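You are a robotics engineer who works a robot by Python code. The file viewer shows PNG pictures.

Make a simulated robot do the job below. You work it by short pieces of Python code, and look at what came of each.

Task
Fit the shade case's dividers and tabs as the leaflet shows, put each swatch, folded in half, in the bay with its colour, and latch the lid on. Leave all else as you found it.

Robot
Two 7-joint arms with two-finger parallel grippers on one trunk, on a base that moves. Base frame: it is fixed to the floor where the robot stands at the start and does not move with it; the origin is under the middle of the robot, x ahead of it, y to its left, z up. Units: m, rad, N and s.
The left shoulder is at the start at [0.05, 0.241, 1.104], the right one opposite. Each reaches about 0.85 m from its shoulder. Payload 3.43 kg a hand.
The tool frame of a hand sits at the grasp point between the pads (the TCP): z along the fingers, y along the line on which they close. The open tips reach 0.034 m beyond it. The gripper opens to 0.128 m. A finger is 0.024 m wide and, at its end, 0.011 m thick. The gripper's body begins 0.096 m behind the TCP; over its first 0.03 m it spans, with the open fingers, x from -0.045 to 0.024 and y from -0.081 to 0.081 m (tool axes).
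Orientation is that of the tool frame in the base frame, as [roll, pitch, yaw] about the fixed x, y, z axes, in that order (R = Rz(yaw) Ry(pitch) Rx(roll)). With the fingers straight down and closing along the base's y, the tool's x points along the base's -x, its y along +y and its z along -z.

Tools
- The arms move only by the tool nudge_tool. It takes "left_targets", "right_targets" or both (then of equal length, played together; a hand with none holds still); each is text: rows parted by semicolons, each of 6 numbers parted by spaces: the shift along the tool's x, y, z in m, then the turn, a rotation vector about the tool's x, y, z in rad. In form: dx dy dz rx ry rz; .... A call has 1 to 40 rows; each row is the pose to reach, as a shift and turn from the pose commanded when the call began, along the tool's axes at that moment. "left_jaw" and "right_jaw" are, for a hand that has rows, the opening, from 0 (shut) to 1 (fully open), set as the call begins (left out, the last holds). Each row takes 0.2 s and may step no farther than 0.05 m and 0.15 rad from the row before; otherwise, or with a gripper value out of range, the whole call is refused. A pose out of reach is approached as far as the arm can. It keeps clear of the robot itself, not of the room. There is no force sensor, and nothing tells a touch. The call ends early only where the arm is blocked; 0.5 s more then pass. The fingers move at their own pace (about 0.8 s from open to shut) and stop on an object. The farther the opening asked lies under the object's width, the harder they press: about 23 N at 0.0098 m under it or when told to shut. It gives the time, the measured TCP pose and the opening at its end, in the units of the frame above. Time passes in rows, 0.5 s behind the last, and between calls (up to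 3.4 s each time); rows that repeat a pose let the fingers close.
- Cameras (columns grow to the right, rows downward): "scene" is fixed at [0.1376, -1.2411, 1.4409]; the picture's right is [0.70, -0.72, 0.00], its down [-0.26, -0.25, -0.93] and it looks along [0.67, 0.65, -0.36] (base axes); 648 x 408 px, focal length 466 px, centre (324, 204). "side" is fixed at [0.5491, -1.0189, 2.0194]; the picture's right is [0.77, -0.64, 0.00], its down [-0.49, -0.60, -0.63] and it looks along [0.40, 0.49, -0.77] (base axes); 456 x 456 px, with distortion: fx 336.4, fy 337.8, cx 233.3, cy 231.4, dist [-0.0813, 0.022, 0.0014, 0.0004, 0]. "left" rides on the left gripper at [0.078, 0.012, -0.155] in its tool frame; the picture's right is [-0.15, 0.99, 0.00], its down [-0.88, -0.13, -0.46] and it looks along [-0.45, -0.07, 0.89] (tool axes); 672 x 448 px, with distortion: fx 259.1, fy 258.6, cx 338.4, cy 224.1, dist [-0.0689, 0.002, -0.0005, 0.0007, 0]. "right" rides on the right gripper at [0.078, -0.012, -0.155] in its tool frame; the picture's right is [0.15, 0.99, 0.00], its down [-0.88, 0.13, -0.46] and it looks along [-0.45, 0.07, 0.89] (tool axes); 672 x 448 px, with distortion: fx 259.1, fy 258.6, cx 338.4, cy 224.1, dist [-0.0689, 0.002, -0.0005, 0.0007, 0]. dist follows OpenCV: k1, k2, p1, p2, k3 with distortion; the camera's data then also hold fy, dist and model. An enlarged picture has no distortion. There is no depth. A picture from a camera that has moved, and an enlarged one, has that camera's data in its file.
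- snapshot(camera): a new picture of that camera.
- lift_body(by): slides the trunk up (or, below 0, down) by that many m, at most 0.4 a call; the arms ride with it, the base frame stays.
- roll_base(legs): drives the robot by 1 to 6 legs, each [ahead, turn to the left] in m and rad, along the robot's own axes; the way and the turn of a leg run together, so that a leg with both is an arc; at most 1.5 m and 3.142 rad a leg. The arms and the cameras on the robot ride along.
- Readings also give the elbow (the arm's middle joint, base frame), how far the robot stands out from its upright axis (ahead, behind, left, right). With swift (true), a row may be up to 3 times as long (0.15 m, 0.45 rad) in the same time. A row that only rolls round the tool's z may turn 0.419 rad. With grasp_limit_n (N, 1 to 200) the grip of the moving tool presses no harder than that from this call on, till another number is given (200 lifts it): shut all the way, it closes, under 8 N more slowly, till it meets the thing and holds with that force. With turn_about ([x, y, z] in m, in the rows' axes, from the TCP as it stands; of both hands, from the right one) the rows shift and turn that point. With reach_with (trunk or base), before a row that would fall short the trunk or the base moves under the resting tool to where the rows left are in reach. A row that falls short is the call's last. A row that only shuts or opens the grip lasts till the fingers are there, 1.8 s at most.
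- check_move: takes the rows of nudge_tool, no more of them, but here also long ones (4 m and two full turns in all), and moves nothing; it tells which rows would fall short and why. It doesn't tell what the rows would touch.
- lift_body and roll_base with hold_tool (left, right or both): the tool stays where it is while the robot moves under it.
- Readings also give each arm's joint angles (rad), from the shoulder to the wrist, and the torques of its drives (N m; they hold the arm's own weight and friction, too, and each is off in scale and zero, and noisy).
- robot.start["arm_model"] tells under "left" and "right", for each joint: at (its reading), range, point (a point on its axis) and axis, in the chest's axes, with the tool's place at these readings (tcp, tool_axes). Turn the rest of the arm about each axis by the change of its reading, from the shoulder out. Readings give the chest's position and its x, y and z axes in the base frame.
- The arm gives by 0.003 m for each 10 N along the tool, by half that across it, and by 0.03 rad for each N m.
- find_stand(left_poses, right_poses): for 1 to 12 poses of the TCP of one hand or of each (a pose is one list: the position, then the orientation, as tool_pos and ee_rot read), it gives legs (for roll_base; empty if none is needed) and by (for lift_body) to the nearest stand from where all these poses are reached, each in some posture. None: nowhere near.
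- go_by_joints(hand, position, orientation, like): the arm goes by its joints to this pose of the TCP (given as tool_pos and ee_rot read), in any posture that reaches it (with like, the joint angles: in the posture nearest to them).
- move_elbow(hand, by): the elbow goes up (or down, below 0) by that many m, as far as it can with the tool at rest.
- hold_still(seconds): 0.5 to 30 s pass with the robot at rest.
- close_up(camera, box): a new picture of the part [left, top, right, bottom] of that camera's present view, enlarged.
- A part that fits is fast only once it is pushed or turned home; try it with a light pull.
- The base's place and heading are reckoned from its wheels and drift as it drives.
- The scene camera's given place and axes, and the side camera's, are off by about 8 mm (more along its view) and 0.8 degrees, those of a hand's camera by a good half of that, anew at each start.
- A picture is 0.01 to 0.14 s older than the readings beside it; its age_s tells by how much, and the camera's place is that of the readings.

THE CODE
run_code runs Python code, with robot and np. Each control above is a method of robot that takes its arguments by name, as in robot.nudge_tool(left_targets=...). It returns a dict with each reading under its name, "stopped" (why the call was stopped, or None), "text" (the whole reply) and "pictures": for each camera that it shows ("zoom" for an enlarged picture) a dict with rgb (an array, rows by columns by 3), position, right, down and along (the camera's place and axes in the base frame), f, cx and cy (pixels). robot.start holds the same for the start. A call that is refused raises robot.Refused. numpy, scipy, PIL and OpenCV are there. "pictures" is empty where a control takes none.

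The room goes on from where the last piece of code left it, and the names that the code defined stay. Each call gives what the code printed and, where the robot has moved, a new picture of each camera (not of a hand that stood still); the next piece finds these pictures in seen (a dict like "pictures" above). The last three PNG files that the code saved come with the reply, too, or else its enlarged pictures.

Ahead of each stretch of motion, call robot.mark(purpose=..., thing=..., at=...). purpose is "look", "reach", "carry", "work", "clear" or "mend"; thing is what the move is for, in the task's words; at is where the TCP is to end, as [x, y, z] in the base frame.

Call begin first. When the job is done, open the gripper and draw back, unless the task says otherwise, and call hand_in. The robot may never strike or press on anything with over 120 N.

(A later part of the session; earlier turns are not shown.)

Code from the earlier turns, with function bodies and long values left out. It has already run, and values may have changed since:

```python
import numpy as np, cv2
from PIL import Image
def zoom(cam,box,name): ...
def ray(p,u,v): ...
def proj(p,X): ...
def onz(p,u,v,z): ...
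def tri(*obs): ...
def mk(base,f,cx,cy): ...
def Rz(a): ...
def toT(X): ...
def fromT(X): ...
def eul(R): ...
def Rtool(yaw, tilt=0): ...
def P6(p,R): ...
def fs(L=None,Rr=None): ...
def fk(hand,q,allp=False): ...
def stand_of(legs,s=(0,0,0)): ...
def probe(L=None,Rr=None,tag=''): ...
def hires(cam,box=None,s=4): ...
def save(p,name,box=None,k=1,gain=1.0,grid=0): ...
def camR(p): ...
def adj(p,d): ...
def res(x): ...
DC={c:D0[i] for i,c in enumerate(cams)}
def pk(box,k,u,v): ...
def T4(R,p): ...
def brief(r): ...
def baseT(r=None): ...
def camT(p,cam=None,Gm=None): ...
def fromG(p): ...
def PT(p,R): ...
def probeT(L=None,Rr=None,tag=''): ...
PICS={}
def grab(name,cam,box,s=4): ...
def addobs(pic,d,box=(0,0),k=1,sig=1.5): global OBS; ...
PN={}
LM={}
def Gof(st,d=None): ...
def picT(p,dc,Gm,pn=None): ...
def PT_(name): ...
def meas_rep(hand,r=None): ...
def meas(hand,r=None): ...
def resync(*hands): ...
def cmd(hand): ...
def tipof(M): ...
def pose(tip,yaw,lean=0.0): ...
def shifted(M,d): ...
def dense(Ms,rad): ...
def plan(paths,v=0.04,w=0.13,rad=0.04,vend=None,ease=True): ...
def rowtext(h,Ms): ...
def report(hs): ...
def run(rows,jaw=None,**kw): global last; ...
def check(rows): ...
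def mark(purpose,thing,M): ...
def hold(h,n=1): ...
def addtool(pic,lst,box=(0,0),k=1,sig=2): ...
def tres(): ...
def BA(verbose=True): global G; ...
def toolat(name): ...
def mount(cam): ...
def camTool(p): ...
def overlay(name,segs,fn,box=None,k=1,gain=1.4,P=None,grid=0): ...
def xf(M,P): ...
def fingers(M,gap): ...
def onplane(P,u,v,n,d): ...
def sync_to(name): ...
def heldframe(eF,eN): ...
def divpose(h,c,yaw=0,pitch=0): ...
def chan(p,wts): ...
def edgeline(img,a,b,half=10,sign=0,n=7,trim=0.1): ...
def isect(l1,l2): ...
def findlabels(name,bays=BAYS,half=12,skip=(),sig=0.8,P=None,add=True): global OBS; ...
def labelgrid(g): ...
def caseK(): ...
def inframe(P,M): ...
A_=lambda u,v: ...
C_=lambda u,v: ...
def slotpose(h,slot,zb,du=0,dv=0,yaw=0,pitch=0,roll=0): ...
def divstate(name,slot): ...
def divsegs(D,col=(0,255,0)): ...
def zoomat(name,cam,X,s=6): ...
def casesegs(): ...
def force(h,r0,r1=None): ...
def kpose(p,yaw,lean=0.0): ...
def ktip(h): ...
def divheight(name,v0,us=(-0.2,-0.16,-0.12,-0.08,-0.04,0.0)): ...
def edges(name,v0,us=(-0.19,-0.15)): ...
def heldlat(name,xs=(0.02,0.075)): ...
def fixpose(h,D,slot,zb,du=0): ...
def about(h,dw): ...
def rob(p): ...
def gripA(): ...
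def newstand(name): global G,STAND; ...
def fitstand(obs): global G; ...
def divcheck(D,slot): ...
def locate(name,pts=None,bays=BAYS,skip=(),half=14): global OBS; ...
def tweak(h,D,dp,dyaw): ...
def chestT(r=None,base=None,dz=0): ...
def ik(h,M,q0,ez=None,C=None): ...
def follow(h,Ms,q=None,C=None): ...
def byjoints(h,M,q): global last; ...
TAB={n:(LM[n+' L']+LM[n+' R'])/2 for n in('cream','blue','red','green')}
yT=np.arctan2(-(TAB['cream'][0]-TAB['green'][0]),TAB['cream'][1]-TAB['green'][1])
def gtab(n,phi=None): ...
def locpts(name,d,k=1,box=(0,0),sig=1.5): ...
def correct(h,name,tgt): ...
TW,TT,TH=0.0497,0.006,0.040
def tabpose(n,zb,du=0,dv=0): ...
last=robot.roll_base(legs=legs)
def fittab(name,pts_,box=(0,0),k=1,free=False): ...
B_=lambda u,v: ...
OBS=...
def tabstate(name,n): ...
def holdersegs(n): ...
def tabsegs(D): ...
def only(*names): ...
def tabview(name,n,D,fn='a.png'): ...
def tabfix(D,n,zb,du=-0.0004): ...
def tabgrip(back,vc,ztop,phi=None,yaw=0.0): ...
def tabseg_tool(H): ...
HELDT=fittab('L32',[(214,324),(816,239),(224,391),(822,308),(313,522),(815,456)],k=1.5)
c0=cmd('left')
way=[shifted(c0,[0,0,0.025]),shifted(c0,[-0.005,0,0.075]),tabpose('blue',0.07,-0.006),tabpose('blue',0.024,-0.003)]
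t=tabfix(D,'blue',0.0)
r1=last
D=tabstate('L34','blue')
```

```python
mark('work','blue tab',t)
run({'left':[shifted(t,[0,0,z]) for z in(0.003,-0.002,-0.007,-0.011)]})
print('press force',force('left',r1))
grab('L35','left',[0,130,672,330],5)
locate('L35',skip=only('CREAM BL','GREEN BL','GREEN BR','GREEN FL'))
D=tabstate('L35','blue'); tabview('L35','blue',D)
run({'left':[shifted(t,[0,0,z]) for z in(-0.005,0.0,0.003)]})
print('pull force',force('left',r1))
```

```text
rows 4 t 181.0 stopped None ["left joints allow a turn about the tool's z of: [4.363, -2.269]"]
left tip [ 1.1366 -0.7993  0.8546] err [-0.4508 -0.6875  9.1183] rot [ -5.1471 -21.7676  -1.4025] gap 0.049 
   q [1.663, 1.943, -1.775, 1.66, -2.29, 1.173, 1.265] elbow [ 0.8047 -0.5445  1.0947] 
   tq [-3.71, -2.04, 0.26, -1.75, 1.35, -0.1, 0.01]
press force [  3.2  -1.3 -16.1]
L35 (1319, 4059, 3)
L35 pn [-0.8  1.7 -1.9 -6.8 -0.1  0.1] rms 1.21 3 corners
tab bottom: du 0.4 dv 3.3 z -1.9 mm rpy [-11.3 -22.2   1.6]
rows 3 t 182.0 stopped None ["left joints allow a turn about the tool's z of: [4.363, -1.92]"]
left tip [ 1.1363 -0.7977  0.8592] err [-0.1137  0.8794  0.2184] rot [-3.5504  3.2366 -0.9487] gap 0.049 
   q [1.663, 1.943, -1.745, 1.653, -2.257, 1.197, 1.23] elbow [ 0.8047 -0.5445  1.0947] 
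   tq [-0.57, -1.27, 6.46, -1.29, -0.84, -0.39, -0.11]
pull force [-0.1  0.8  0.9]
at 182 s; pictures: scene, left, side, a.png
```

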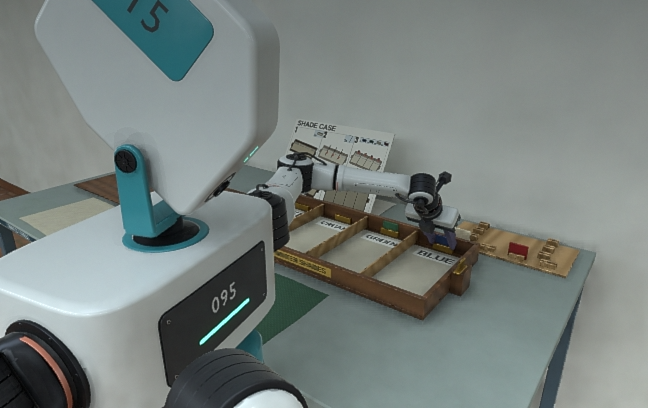

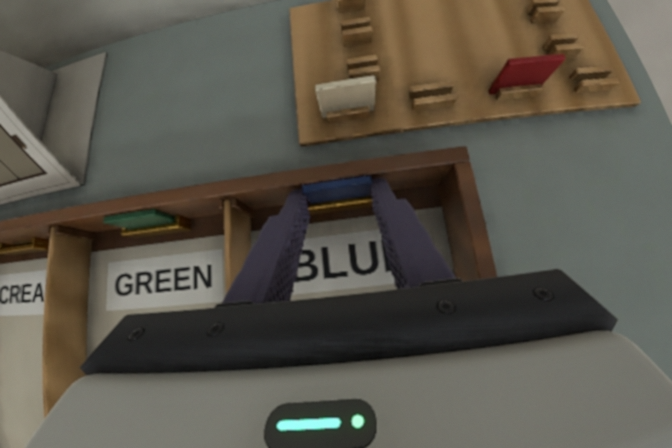

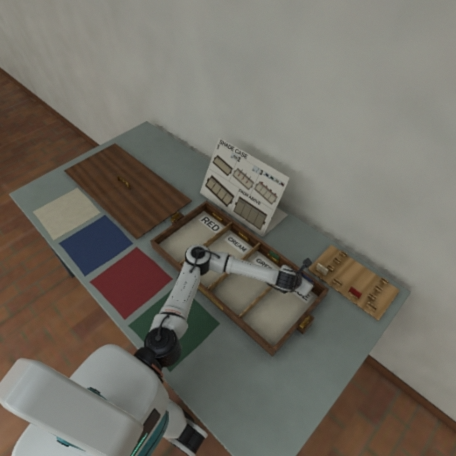

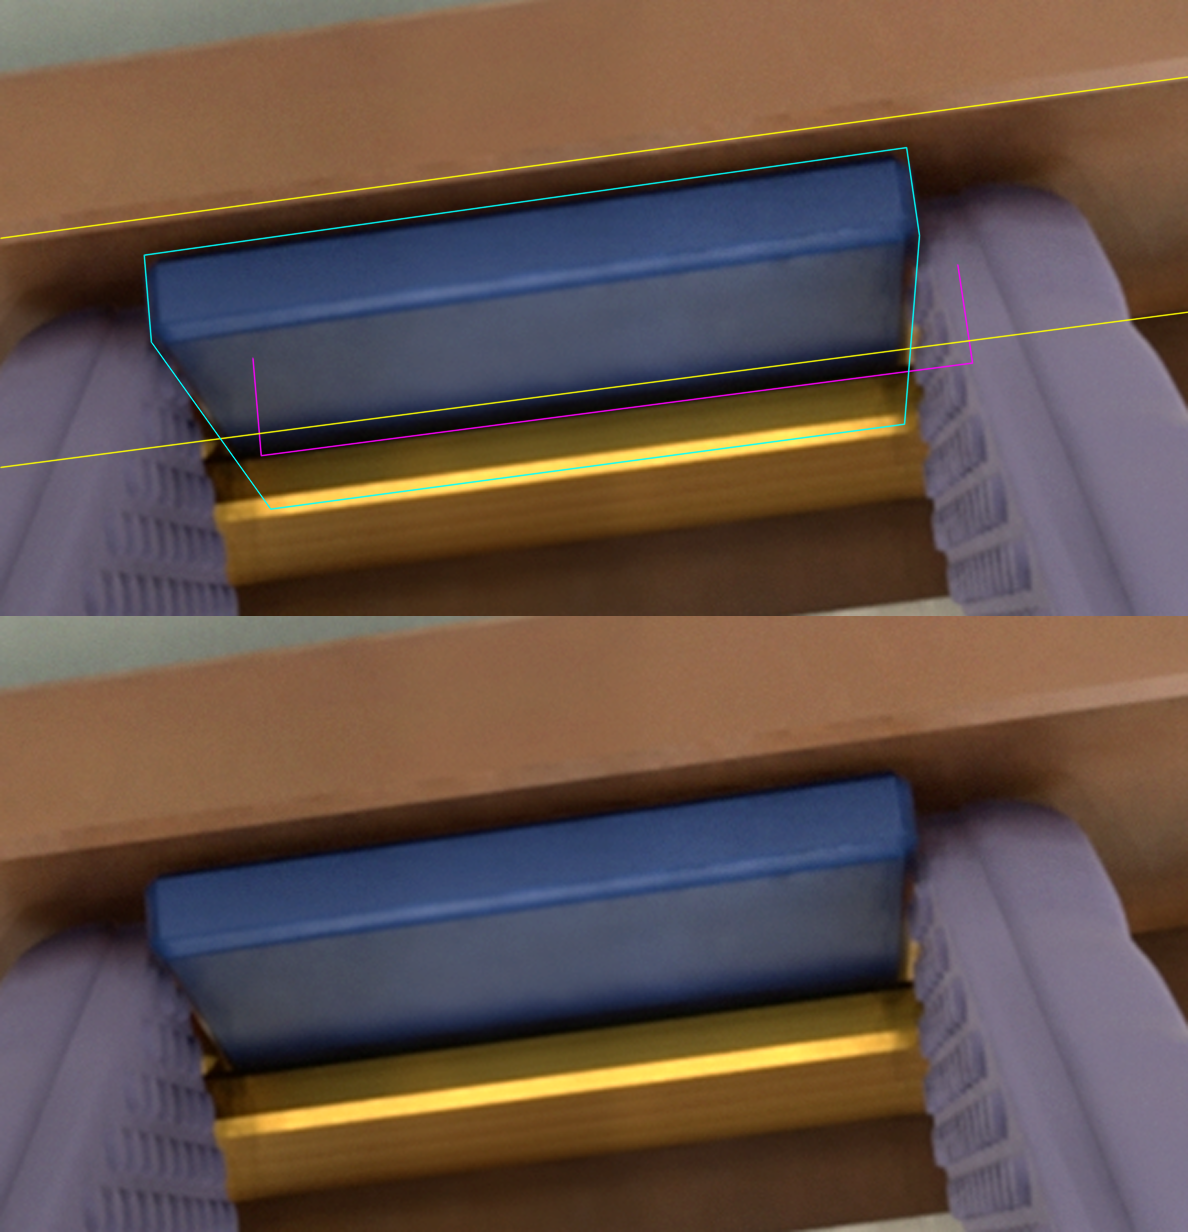

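```python
OBS=[o for o in OBS if o[0]!='L35'];PN.pop('L35',None)
HB=HELDT.copy()
for n,phi in [('cream',40),('cream',35),('cream',32),('red',45),('red',40)]:
    g=gtab(n,np.radians(phi));HELDT=np.linalg.inv(g)@T4(Rz(yT),TAB[n]+[0.004,0,-TH+0.001])
    way=[shifted(g,[0,0,0.03]),g,shifted(g,[0,0,0.08]),tabpose('green',0.075,-0.006),tabpose(n,0.07,-0.006),tabpose(n,0.024,-0.003),tabpose(n,0,0)]
    print(n,phi)
    for M,(q,e,er) in zip(way,follow('left',way)): print('  ',np.round(tipof(M),3),np.round(q,2),np.round(e,3),round(er,2))
HELDT=HB
```

```text
cream 40
   [ 1.226 -0.814  0.883] [ 1.7   1.72 -1.72  1.18 -2.14  1.09  0.98] [ 0.834 -0.608  1.1  ] 0.0
   [ 1.226 -0.814  0.853] [ 1.66  1.71 -1.8   1.17 -2.12  1.    1.04] [ 0.835 -0.611  1.1  ] 0.0
   [ 1.226 -0.814  0.933] [ 1.76  1.71 -1.6   1.18 -2.18  1.23  0.88] [ 0.835 -0.61   1.101] 0.0
   [ 1.129 -0.628  0.931] [ 1.75  2.36 -1.48  1.74 -2.13  1.27  0.74] [ 0.722 -0.451  1.071] 0.0
   [ 1.128 -0.458  0.926] [ 1.81  2.57 -1.38  1.46 -1.96  1.18  0.21] [ 0.668 -0.422  1.051] 0.0
   [ 1.131 -0.458  0.88 ] [ 2.05  2.57 -1.41  1.45 -2.14  1.22  0.13] [ 0.672 -0.442  0.994] 0.0
   [ 1.134 -0.458  0.856] [ 2.17  2.57 -1.42  1.42 -2.22  1.24  0.07] [ 0.675 -0.457  0.968] 0.0
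cream 35
   [ 1.225 -0.814  0.884] [ 1.72  1.67 -1.7   1.07 -2.04  1.15  0.86] [ 0.839 -0.623  1.102] 0.0
   [ 1.225 -0.814  0.854] [ 1.68  1.66 -1.77  1.06 -2.    1.06  0.9 ] [ 0.839 -0.625  1.102] 0.0
   [ 1.225 -0.814  0.934] [ 1.8   1.65 -1.59  1.05 -2.11  1.3   0.77] [ 0.84  -0.628  1.105] 0.0
   [ 1.128 -0.628  0.932] [ 1.79  2.3  -1.44  1.65 -2.08  1.39  0.66] [ 0.738 -0.464  1.067] 0.0
   [ 1.128 -0.458  0.927] [ 1.81  2.49 -1.33  1.37 -1.95  1.3   0.17] [ 0.688 -0.431  1.056] 0.0
   [ 1.131 -0.458  0.881] [ 1.89  2.51 -1.44  1.36 -1.99  1.22  0.16] [ 0.684 -0.434  1.034] 0.0
   [ 1.134 -0.458  0.857] [ 1.93  2.52 -1.5   1.34 -2.01  1.17  0.15] [ 0.684 -0.437  1.024] 0.0
cream 32
   [ 1.225 -0.814  0.884] [ 1.73  1.63 -1.69  0.98 -1.99  1.19  0.78] [ 0.841 -0.634  1.104] 0.0
   [ 1.225 -0.814  0.854] [ 1.68  1.63 -1.76  0.98 -1.93  1.09  0.82] [ 0.841 -0.635  1.103] 0.0
   [ 1.225 -0.814  0.934] [ 1.83  1.61 -1.58  0.96 -2.08  1.33  0.71] [ 0.843 -0.641  1.108] 0.0
   [ 1.128 -0.628  0.932] [ 1.82  2.26 -1.42  1.59 -2.06  1.46  0.62] [ 0.747 -0.473  1.065] 0.0
   [ 1.127 -0.458  0.927] [ 1.81  2.44 -1.3   1.3  -1.96  1.37  0.14] [ 0.701 -0.438  1.058] 0.0
   [ 1.13  -0.458  0.881] [ 1.89  2.47 -1.41  1.3  -1.99  1.29  0.13] [ 0.696 -0.44   1.037] 0.0
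   [ 1.133 -0.458  0.857] [ 1.93  2.47 -1.47  1.28 -2.01  1.24  0.12] [ 0.696 -0.443  1.026] 0.0
red 45
   [ 1.227 -0.974  0.882] [ 1.58  1.27 -1.73  0.85 -2.19  1.06  1.18] [ 0.844 -0.746  1.105] 0.0
   [ 1.227 -0.974  0.852] [ 1.51  1.25 -1.75  0.83 -2.17  0.99  1.23] [ 0.843 -0.75   1.096] 0.0
   [ 1.227 -0.974  0.932] [ 1.69  1.28 -1.7   0.86 -2.22  1.16  1.09] [ 0.844 -0.743  1.117] 0.0
   [ 1.13  -0.628  0.93 ] [ 1.66  2.41 -1.53  1.81 -2.18  1.13  0.86] [ 0.708 -0.439  1.088] 0.0
   [ 1.128 -0.288  0.925] [ 1.82  2.53 -1.19  0.85 -1.75  1.09 -0.46] [ 0.676 -0.425  1.055] 0.0
   [ 1.131 -0.288  0.879] [ 1.91  2.53 -1.25  0.82 -1.77  1.03 -0.51] [ 0.678 -0.431  1.032] 0.0
   [ 1.134 -0.288  0.855] [ 1.96  2.52 -1.28  0.78 -1.78  0.99 -0.55] [ 0.683 -0.437  1.022] 0.0
red 40
   [ 1.227 -0.974  0.883] [ 1.59  1.22 -1.69  0.71 -2.07  1.09  1.02] [ 0.841 -0.762  1.106] 0.0
   [ 1.227 -0.974  0.853] [ 1.51  1.2  -1.7   0.69 -2.04  1.02  1.06] [ 0.84  -0.765  1.097] 0.0
   [ 1.227 -0.974  0.933] [ 1.71  1.21 -1.67  0.71 -2.12  1.18  0.95] [ 0.841 -0.762  1.122] 0.0
   [ 1.129 -0.628  0.931] [ 1.7   2.36 -1.48  1.74 -2.1   1.24  0.76] [ 0.721 -0.449  1.082] 0.0
   [ 1.127 -0.288  0.926] [ 1.75  2.45 -1.15  0.73 -1.77  1.17 -0.48] [ 0.697 -0.434  1.073] 0.0
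   [ 1.13  -0.288  0.88 ] [ 1.85  2.45 -1.22  0.7  -1.79  1.11 -0.52] [ 0.699 -0.439  1.05 ] 0.0
   [ 1.133 -0.288  0.856] [ 1.9   2.44 -1.25  0.66 -1.8   1.07 -0.55] [ 0.703 -0.444  1.04 ] 0.0
at 182 s; pictures: none, as the robot has not moved
```

```python
def release_tab(n,nxt,phi,vmid=None):
    c0=shifted(t,[0,0,-0.001])
    g=gtab(nxt,phi)
    way=[shifted(c0,[-0.004,0,0.06]),shifted(g,[-0.018,0.0 if vmid is None else vmid,0.075]),shifted(g,[-0.002,0,0.03])]
    mark('clear',n+' tab',way[0])
    run({'left':[c0]},jaw=0.064)
    mark('reach',nxt+' tab',way[-1])
    run(plan({'left':way},v=[0.025,0.042,0.03],rad=0.03))
    return g
def rackview(name):
    segs=[]
    for n in ['cream','blue','red']: segs+= [([LM[n+' L']],(255,0,255)),([LM[n+' R']],(255,0,255))]
    for n in ['rack BL','rack BR','hold2 back L','hold2 back R']: segs.append(([LM[n]],(0,255,255)))
    overlay(name,segs,'a.png',k=0.7,gain=1.6)
mark('work','blue tab',t)
run({'left':[shifted(t,[0,0,-0.003])]})
g=release_tab('blue','cream',np.radians(35))
grab('L36','left',[180,70,560,280],5);rackview('L36')
```

```text
rows 1 t 182.5 stopped None ["left joints allow a turn about the tool's z of: [4.363, -1.92]"]
left tip [ 1.1374 -0.7978  0.856 ] err [0.7917 0.844  2.9185] rot [-5.2195 -2.7651 -2.352 ] gap 0.049 
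   q [1.658, 1.941, -1.756, 1.651, -2.264, 1.183, 1.244] elbow [ 0.8052 -0.5457  1.0951] 
   tq [-1.4, -1.69, 4.79, -1.71, -0.48, -0.29, -0.07]
rows 1 t 183.2 stopped None ["left joints allow a turn about the tool's z of: [4.363, -1.92]"]
left tip [ 1.1366 -0.7981  0.854 ] err [-0.0047  0.2565 -1.0816] rot [ 3.3979 -2.7611  1.7746] gap 0.0641 
   q [1.655, 1.939, -1.756, 1.653, -2.264, 1.187, 1.244] elbow [ 0.8059 -0.5452  1.0915] 
   tq [-0.6, -2.55, 6.22, -1.23, -0.55, -0.42, -0.06]
rows 8 t 185.2 stopped None ["left joints allow a turn about the tool's z of: [3.84, -2.094]"]
left tip [ 1.2239 -0.8158  0.8835] err [ 0.6402 -1.9108 -0.0214] rot [ 2.9894  0.7128 -0.451 ] gap 0.0641 
   q [1.621, 1.667, -1.611, 1.065, -2.03, 1.148, 0.855] elbow [ 0.8338 -0.624   1.103 ] 
   tq [2.02, -1.62, 4.88, -0.72, -0.46, -0.71, -0.01]
L36 (1146, 2059, 3)
at 185 s; pictures: scene, left, side, a.png
```

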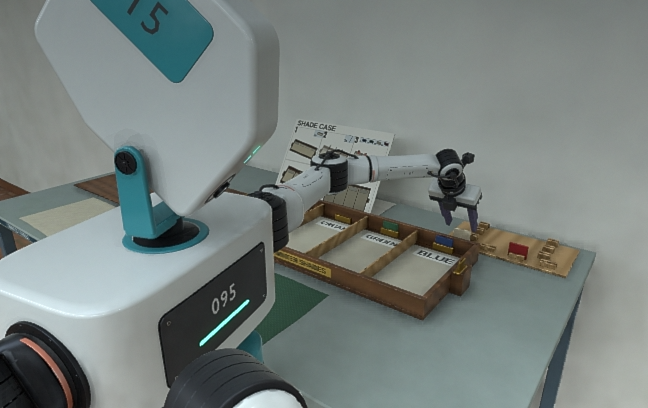

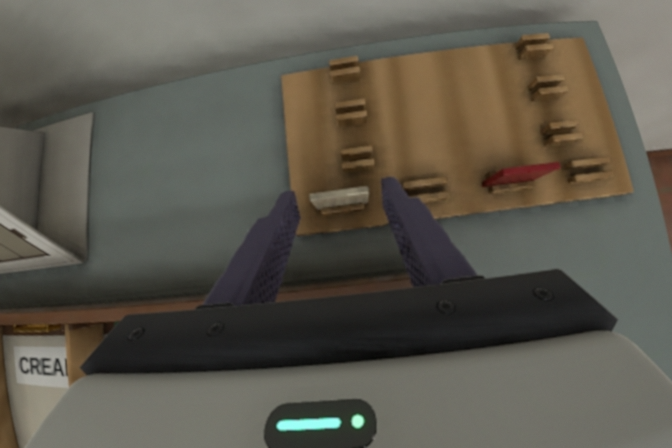

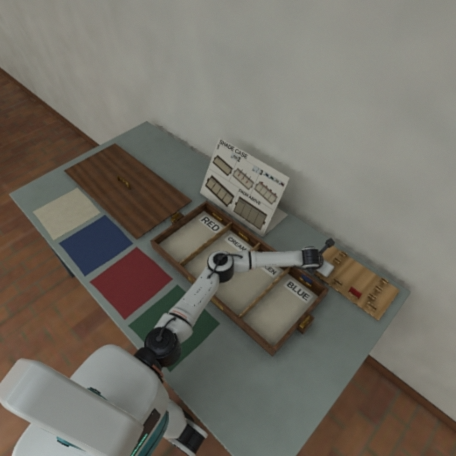

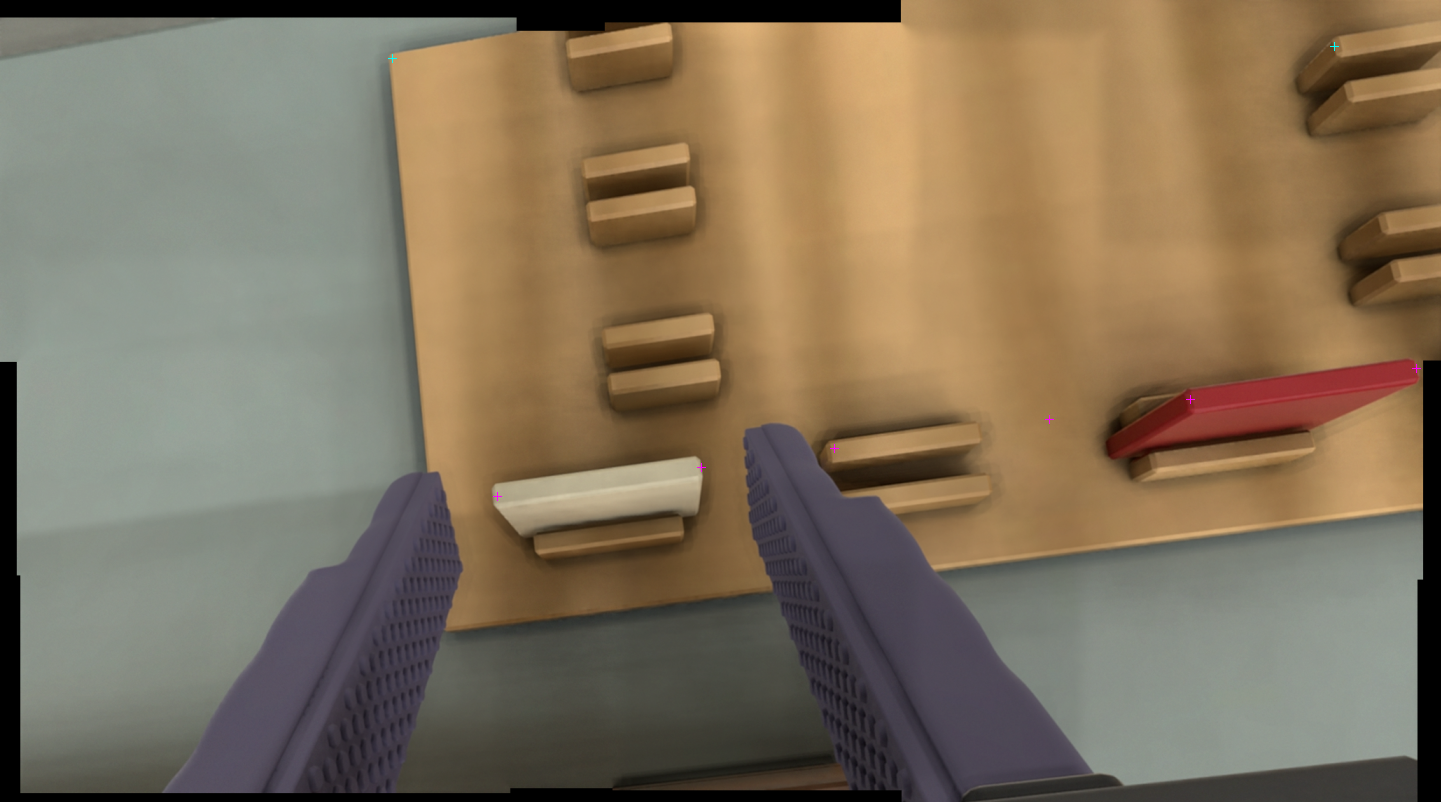

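```python
def heldview(name):
    q_=adj(camTool(PICS[name]),DC['left'])
    a_=overlay(name,tabseg_tool(HELDT),None,k=1.5,gain=1.8,P=q_);b_=overlay(name,[],None,k=1.5,gain=1.8,P=q_)
    Image.fromarray(np.vstack([a_,b_])).save('a.png')
gc=shifted(g,[-0.0008,0,-0.0005])
mark('reach','cream tab',gc)
run(plan({'left':[gc]},v=0.014))
run(hold('left'),jaw=0.0)
grab('L37','left',[280,150,400,230],6)
HELDT=np.linalg.inv(g)@T4(Rz(yT),TAB['cream']+[0.004,0,-TH+0.001]);heldview('L37')
```

```text
rows 3 t 186.4 stopped None ["left joints allow a turn about the tool's z of: [3.84, -2.094]"]
left tip [ 1.2243 -0.814   0.8518] err [-0.1869 -0.1444 -1.3213] rot [ 2.9917 -0.2886 -1.4496] gap 0.0641 
   q [1.562, 1.66, -1.676, 1.054, -1.984, 1.051, 0.901] elbow [ 0.8363 -0.6267  1.1004] 
   tq [2.88, -0.35, 5.15, -1.04, -0.41, -0.59, -0.05]
rows 1 t 187.4 stopped None ["left joints allow a turn about the tool's z of: [3.84, -2.094]"]
left tip [ 1.2243 -0.814   0.8519] err [-0.1869 -0.1444 -1.2213] rot [ 2.1726 -0.2909 -2.0233] gap 0.0492 
   q [1.562, 1.66, -1.676, 1.054, -1.984, 1.051, 0.901] elbow [ 0.8363 -0.6267  1.1004] 
   tq [2.4, -1.01, 5.04, -1.38, -0.4, -0.65, -0.03]
L37 (485, 728, 3)
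at 187 s; pictures: scene, left, side, a.png
```

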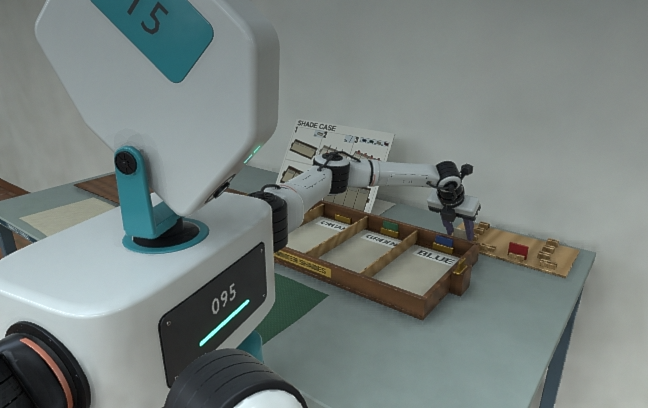

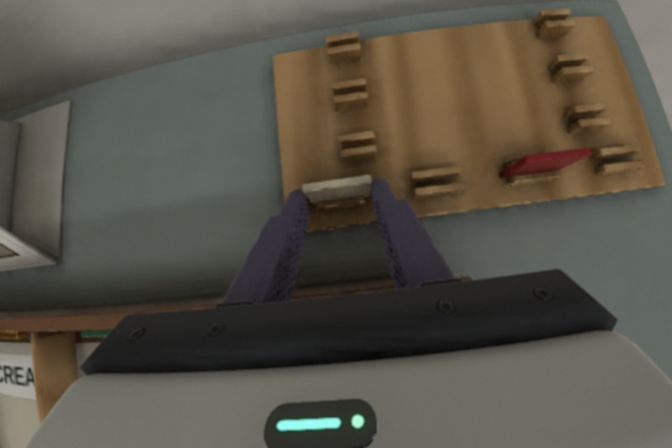

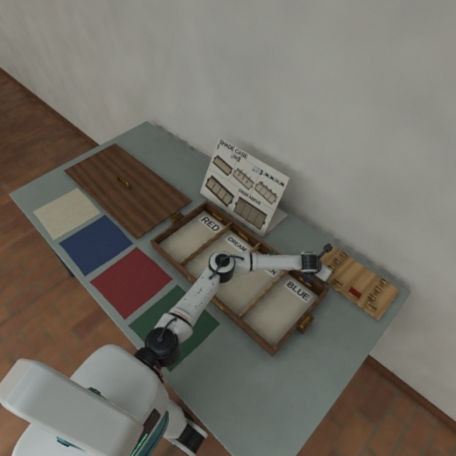

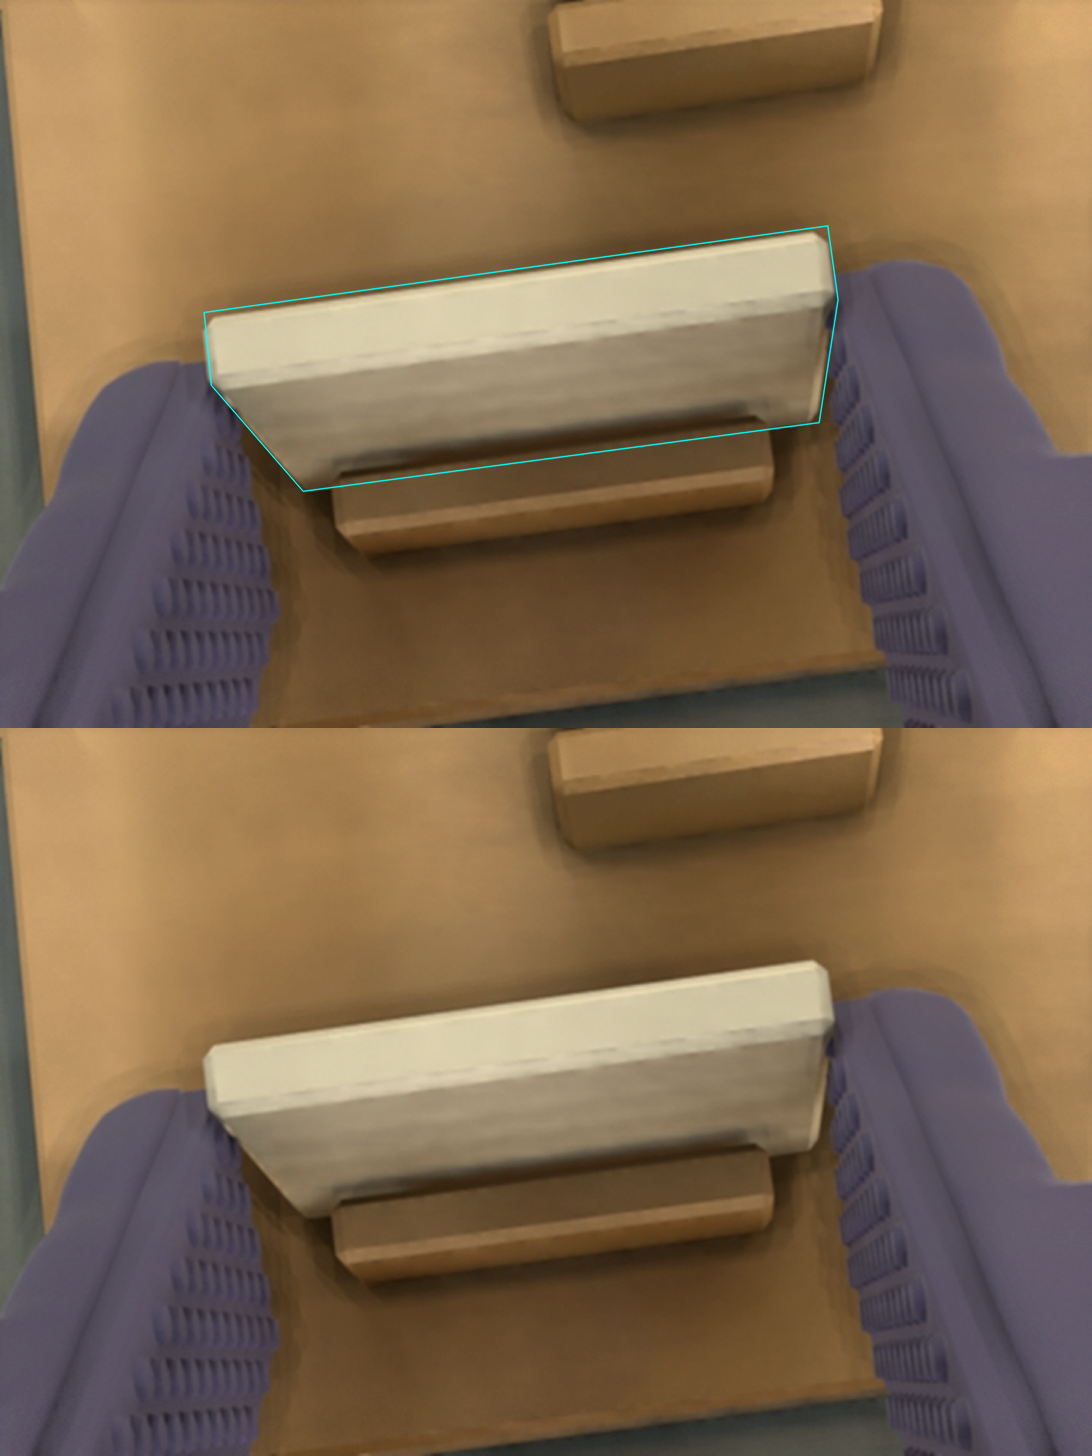

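```python
HELDT=fittab('L37',[(214,318),(815,233),(224,389),(822,305),(309,490),(811,421)],k=1.5)
c0=cmd('left')
way=[shifted(c0,[0,0,0.025]),shifted(c0,[-0.005,0.005,0.08]),tabpose('green',0.08,-0.004),tabpose('cream',0.075,-0.006),tabpose('cream',0.024,-0.003)]
for M,(q,e,er) in zip(way,follow('left',way)): print(np.round(tipof(M),3),np.round(q,2),np.round(e,3),round(er,2))
mark('carry','cream tab',way[-1])
run(plan({'left':way},v=[0.012,0.025,0.04,0.04,0.02],rad=0.025))
grab('L38','left',[0,130,672,330],5)
save(PICS['L38'],'b.png',k=0.4,gain=1.6)
```

```text
tab [-0.2  0.1  0.3 -3.4 -1.1  3.2  6.  40. ] res [ 0.7 -0.4 -0.7 -0.5 -0.   0.5  0.2  0.4  0.5 -0.2 -0.6  0.2]
[ 1.224 -0.814  0.878] [ 1.6   1.67 -1.61  1.07 -2.02  1.14  0.87] [ 0.838 -0.622  1.102] 0.0
[ 1.219 -0.809  0.933] [ 1.68  1.68 -1.47  1.1  -2.1   1.31  0.79] [ 0.838 -0.619  1.103] 0.0
[ 1.131 -0.628  0.937] [ 1.72  2.29 -1.41  1.63 -2.03  1.36  0.67] [ 0.739 -0.463  1.078] 0.0
[ 1.128 -0.458  0.932] [ 1.76  2.49 -1.32  1.36 -1.91  1.29  0.17] [ 0.687 -0.429  1.064] 0.0
[ 1.131 -0.458  0.881] [ 1.84  2.51 -1.45  1.36 -1.95  1.19  0.17] [ 0.683 -0.431  1.041] 0.0
rows 18 t 191.3 stopped None ["left joints allow a turn about the tool's z of: [3.142, -3.316]"]
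left tip [ 1.1324 -0.4575  0.88  ] err [ 1.5722  0.7251 -0.6713] rot [-1.2051 -1.3959  3.2304] gap 0.0492 
   q [1.85, 2.503, -1.45, 1.339, -1.957, 1.187, 0.159] elbow [ 0.683  -0.433   1.0371] 
   tq [-9.55, -4.55, 5.74, 1.22, -0.11, -0.89, 0.02]
L38 (1319, 4059, 3)
at 191 s; pictures: scene, left, side, b.png
```

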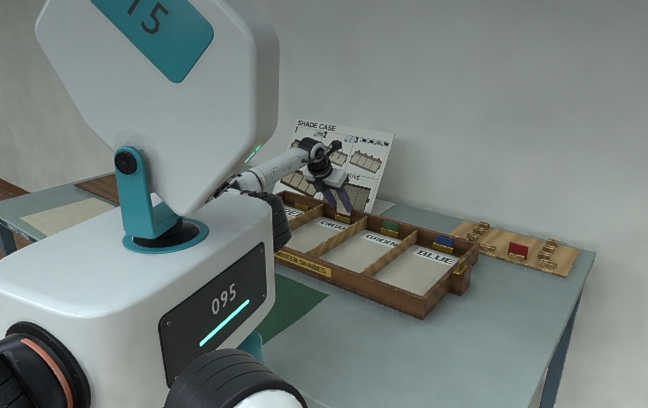

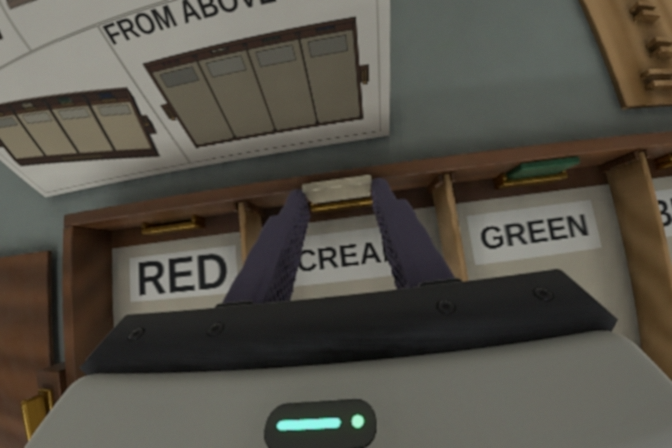

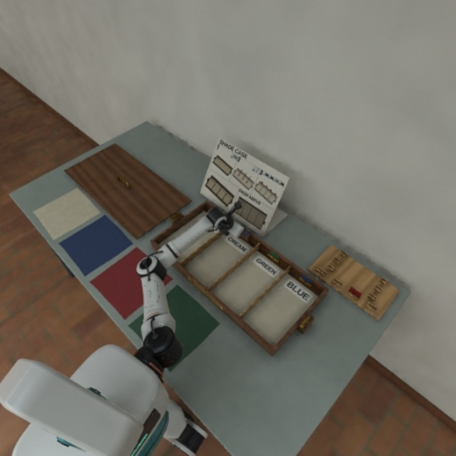

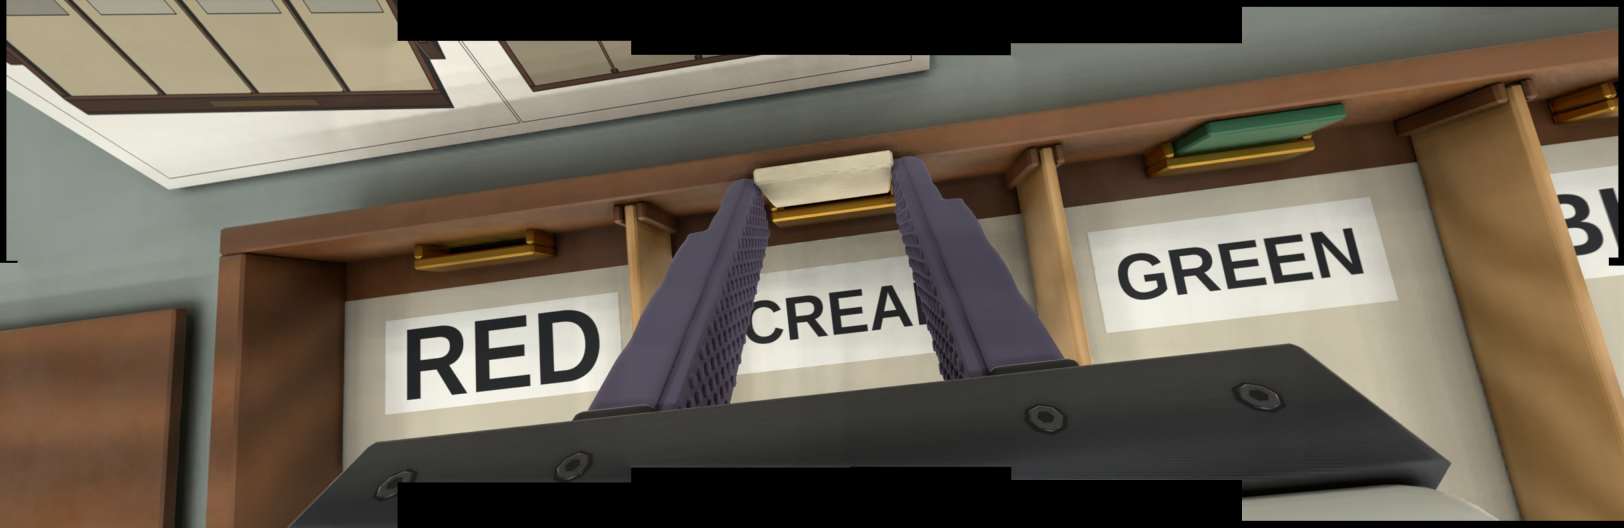

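```python
locate('L38',skip=only('RED BL','RED BR','RED FL','GREEN BL','GREEN BR','GREEN FL','GREEN FR'))
D=tabstate('L38','cream'); tabview('L38','cream',D)
```

```text
L38 pn [-0.7 -0.1 -1.4  1.1  0.1  0.6] rms 0.20 7 corners
tab bottom: du -1.9 dv 1.3 z 23.4 mm rpy [-1.6 -2.3  1.4]
at 191 s; pictures: a.png
```

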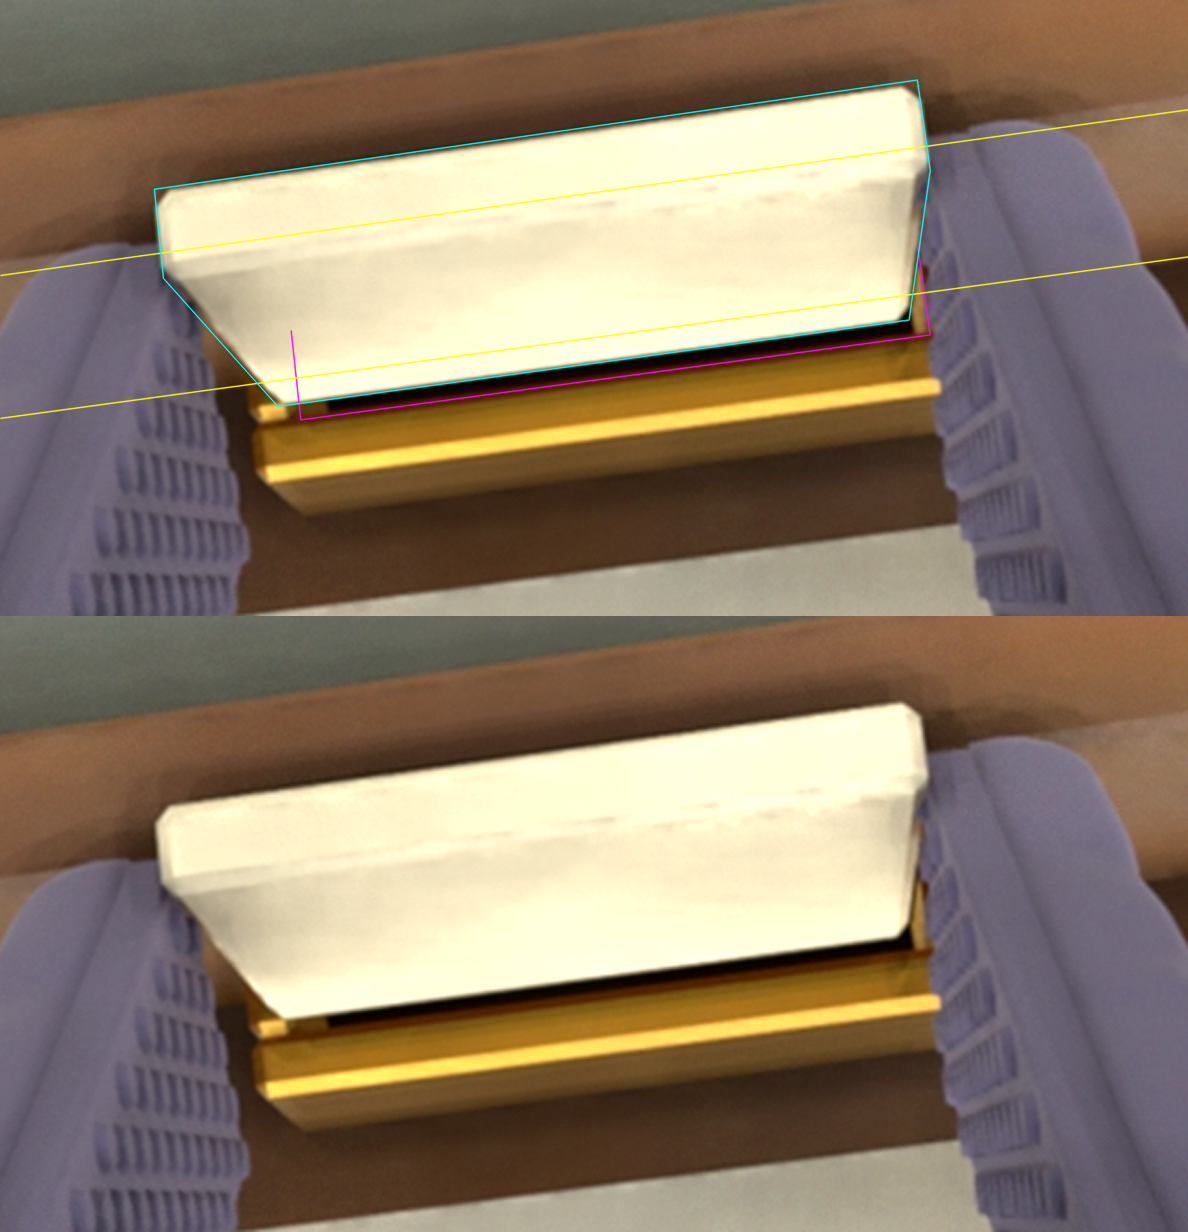

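```python
t=tabfix(D,'cream',0.0);t=shifted(t,[0.0003,0.0003,0]);r1=last
mark('carry','cream tab',t)
run({'left':[shifted(t,[0,0,z]) for z in(0.021,0.018,0.014,0.010,0.007)]})
print('force',force('left',r1))
grab('L39','left',[0,130,672,330],5)
locate('L39',skip=only('RED BL','RED BR','RED FL','GREEN BL','GREEN BR','GREEN FL','GREEN FR'))
D=tabstate('L39','cream'); tabview('L39','cream',D)
```

```text
rows 5 t 192.8 stopped None ["left joints allow a turn about the tool's z of: [3.142, -3.316]"]
left tip [ 1.1337 -0.459   0.8642] err [ 1.0373  0.1783 -0.1105] rot [-0.3868 -1.3946  1.8037] gap 0.0492 
   q [1.873, 2.506, -1.492, 1.335, -1.97, 1.155, 0.162] elbow [ 0.6805 -0.437   1.0339] 
   tq [-9.56, -4.96, 5.77, 0.9, -0.05, -0.86, -0.01]
force [ 0.2 -0.2 -0.3]
L39 (1319, 4059, 3)
L39 pn [-0.8 -0.4  0.4  0.6  0.6 -0.6] rms 0.20 7 corners
tab bottom: du -0.8 dv -0.2 z 7.1 mm rpy [-1.  -2.6  1.7]
at 193 s; pictures: scene, left, side, a.png
```

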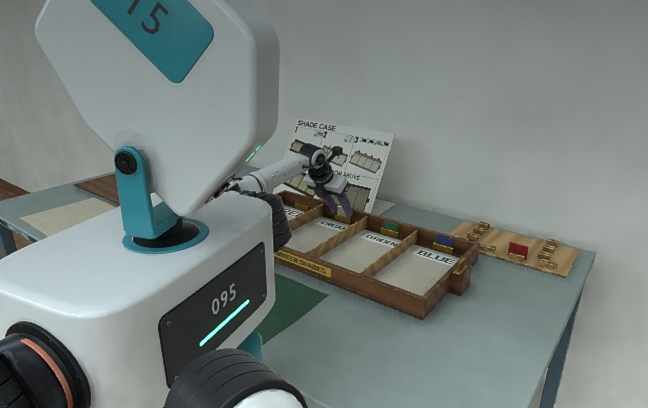

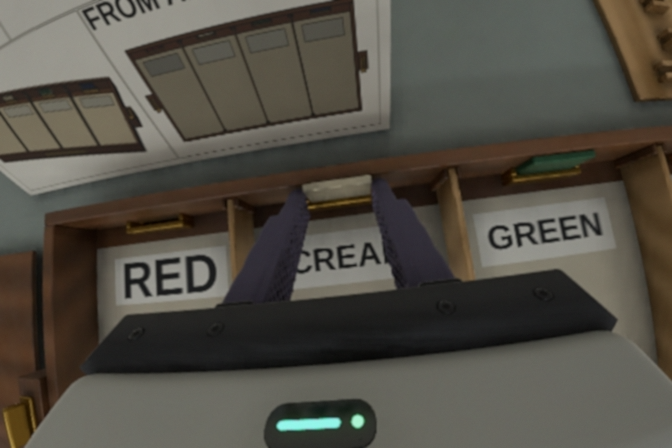

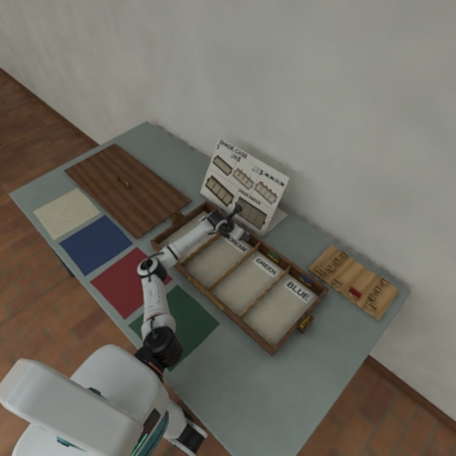

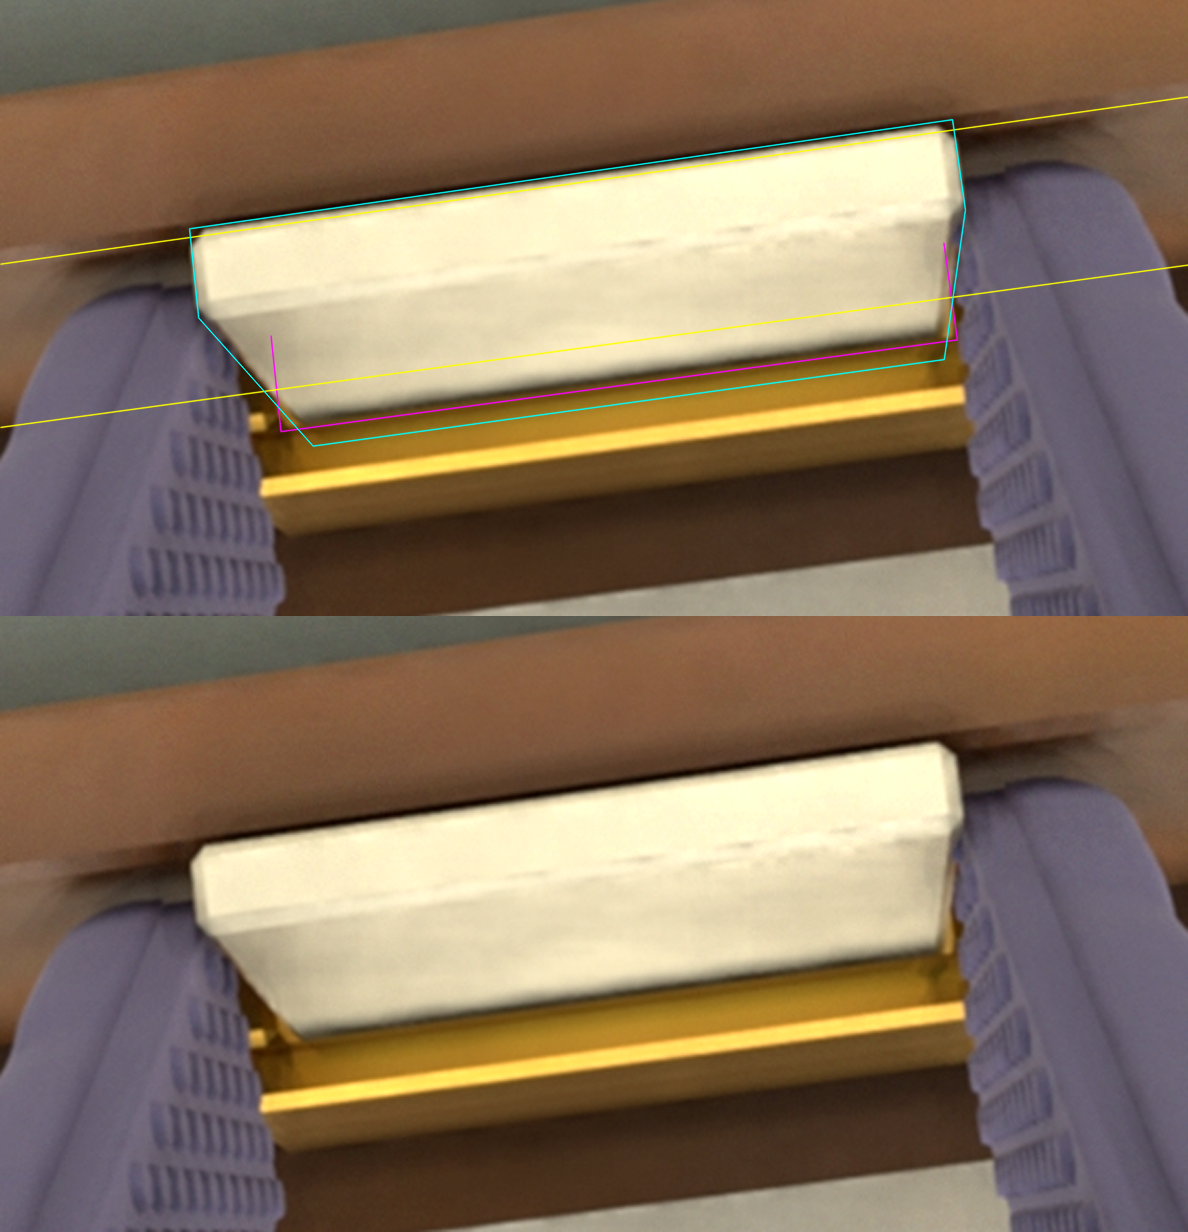

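```python
mark('work','cream tab',t)
run({'left':[shifted(t,[0,0,z]) for z in(0.003,-0.002,-0.007)]})
print('press force',force('left',r1))
c0=shifted(t,[0,0,-0.001]);phi=np.radians(45);g=gtab('red',phi)
way=[shifted(c0,[-0.004,0,0.065]),pose([1.135,-0.66,0.928],np.pi,np.radians(40)),shifted(g,[-0.018,0.02,0.075]),shifted(g,[-0.002,0,0.03])]
for M,(q,e,er) in zip(way,follow('left',way)): print(np.round(tipof(M),3),np.round(q,2),np.round(e,3),round(er,2))
mark('clear','cream tab',way[0])
run({'left':[c0]},jaw=0.064)
mark('reach','red tab',way[-1])
run(plan({'left':way},v=[0.025,0.044,0.044,0.03],rad=0.03))
grab('L40','left',[180,70,560,280],5);rackview('L40')
```

```text
rows 3 t 193.6 stopped None ["left joints allow a turn about the tool's z of: [3.142, -3.316]"]
left tip [ 1.1333 -0.4579  0.8557] err [0.1993 1.3168 5.0894] rot [ -1.1989 -17.3946   1.22  ] gap 0.0492 
   q [1.89, 2.519, -1.518, 1.339, -1.981, 1.122, 0.164] elbow [ 0.6782 -0.4359  1.0293] 
   tq [-7.93, -3.99, 1.95, 0.38, 0.21, 0.25, 0.01]
press force [ 1.8 -1.  -9.6]
[ 1.129 -0.459  0.921] [ 1.77  2.5  -1.36  1.36 -1.91  1.26  0.18] [ 0.686 -0.429  1.061] 0.0
[ 1.135 -0.66   0.928] [ 1.82  2.28 -1.52  1.73 -2.18  1.33  0.78] [ 0.742 -0.469  1.06 ] 0.0
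[ 1.209 -0.954  0.927] [ 1.64  1.39 -1.62  1.07 -2.28  1.23  1.15] [ 0.848 -0.707  1.109] 0.0
[ 1.225 -0.974  0.882] [ 1.53  1.28 -1.64  0.87 -2.22  1.08  1.17] [ 0.844 -0.743  1.099] 0.0
rows 1 t 194.5 stopped None ["left joints allow a turn about the tool's z of: [3.142, -3.316]"]
left tip [ 1.1329 -0.458   0.8551] err [ 0.1845  1.218  -1.2106] rot [-0.3895 -3.3941 -0.1968] gap 0.064 
   q [1.881, 2.515, -1.515, 1.337, -1.976, 1.134, 0.166] elbow [ 0.6824 -0.4354  1.0299] 
   tq [-8.98, -5.74, 5.57, 0.6, -0.04, -0.94, -0.07]
rows 18 t 198.6 stopped None ["left joints allow a turn about the tool's z of: [4.189, -1.745]"]
left tip [ 1.2255 -0.974   0.8833] err [ 0.1939 -0.287   1.3293] rot [ 1.8829 -0.7588 -1.6767] gap 0.064 
   q [1.581, 1.281, -1.723, 0.871, -2.196, 1.063, 1.178] elbow [ 0.8399 -0.7417  1.1027] 
   tq [7.41, -1.37, 4.09, -1.83, -0.54, -0.64, -0.1]
L40 (1146, 2059, 3)
at 199 s; pictures: scene, left, side, a.png
```

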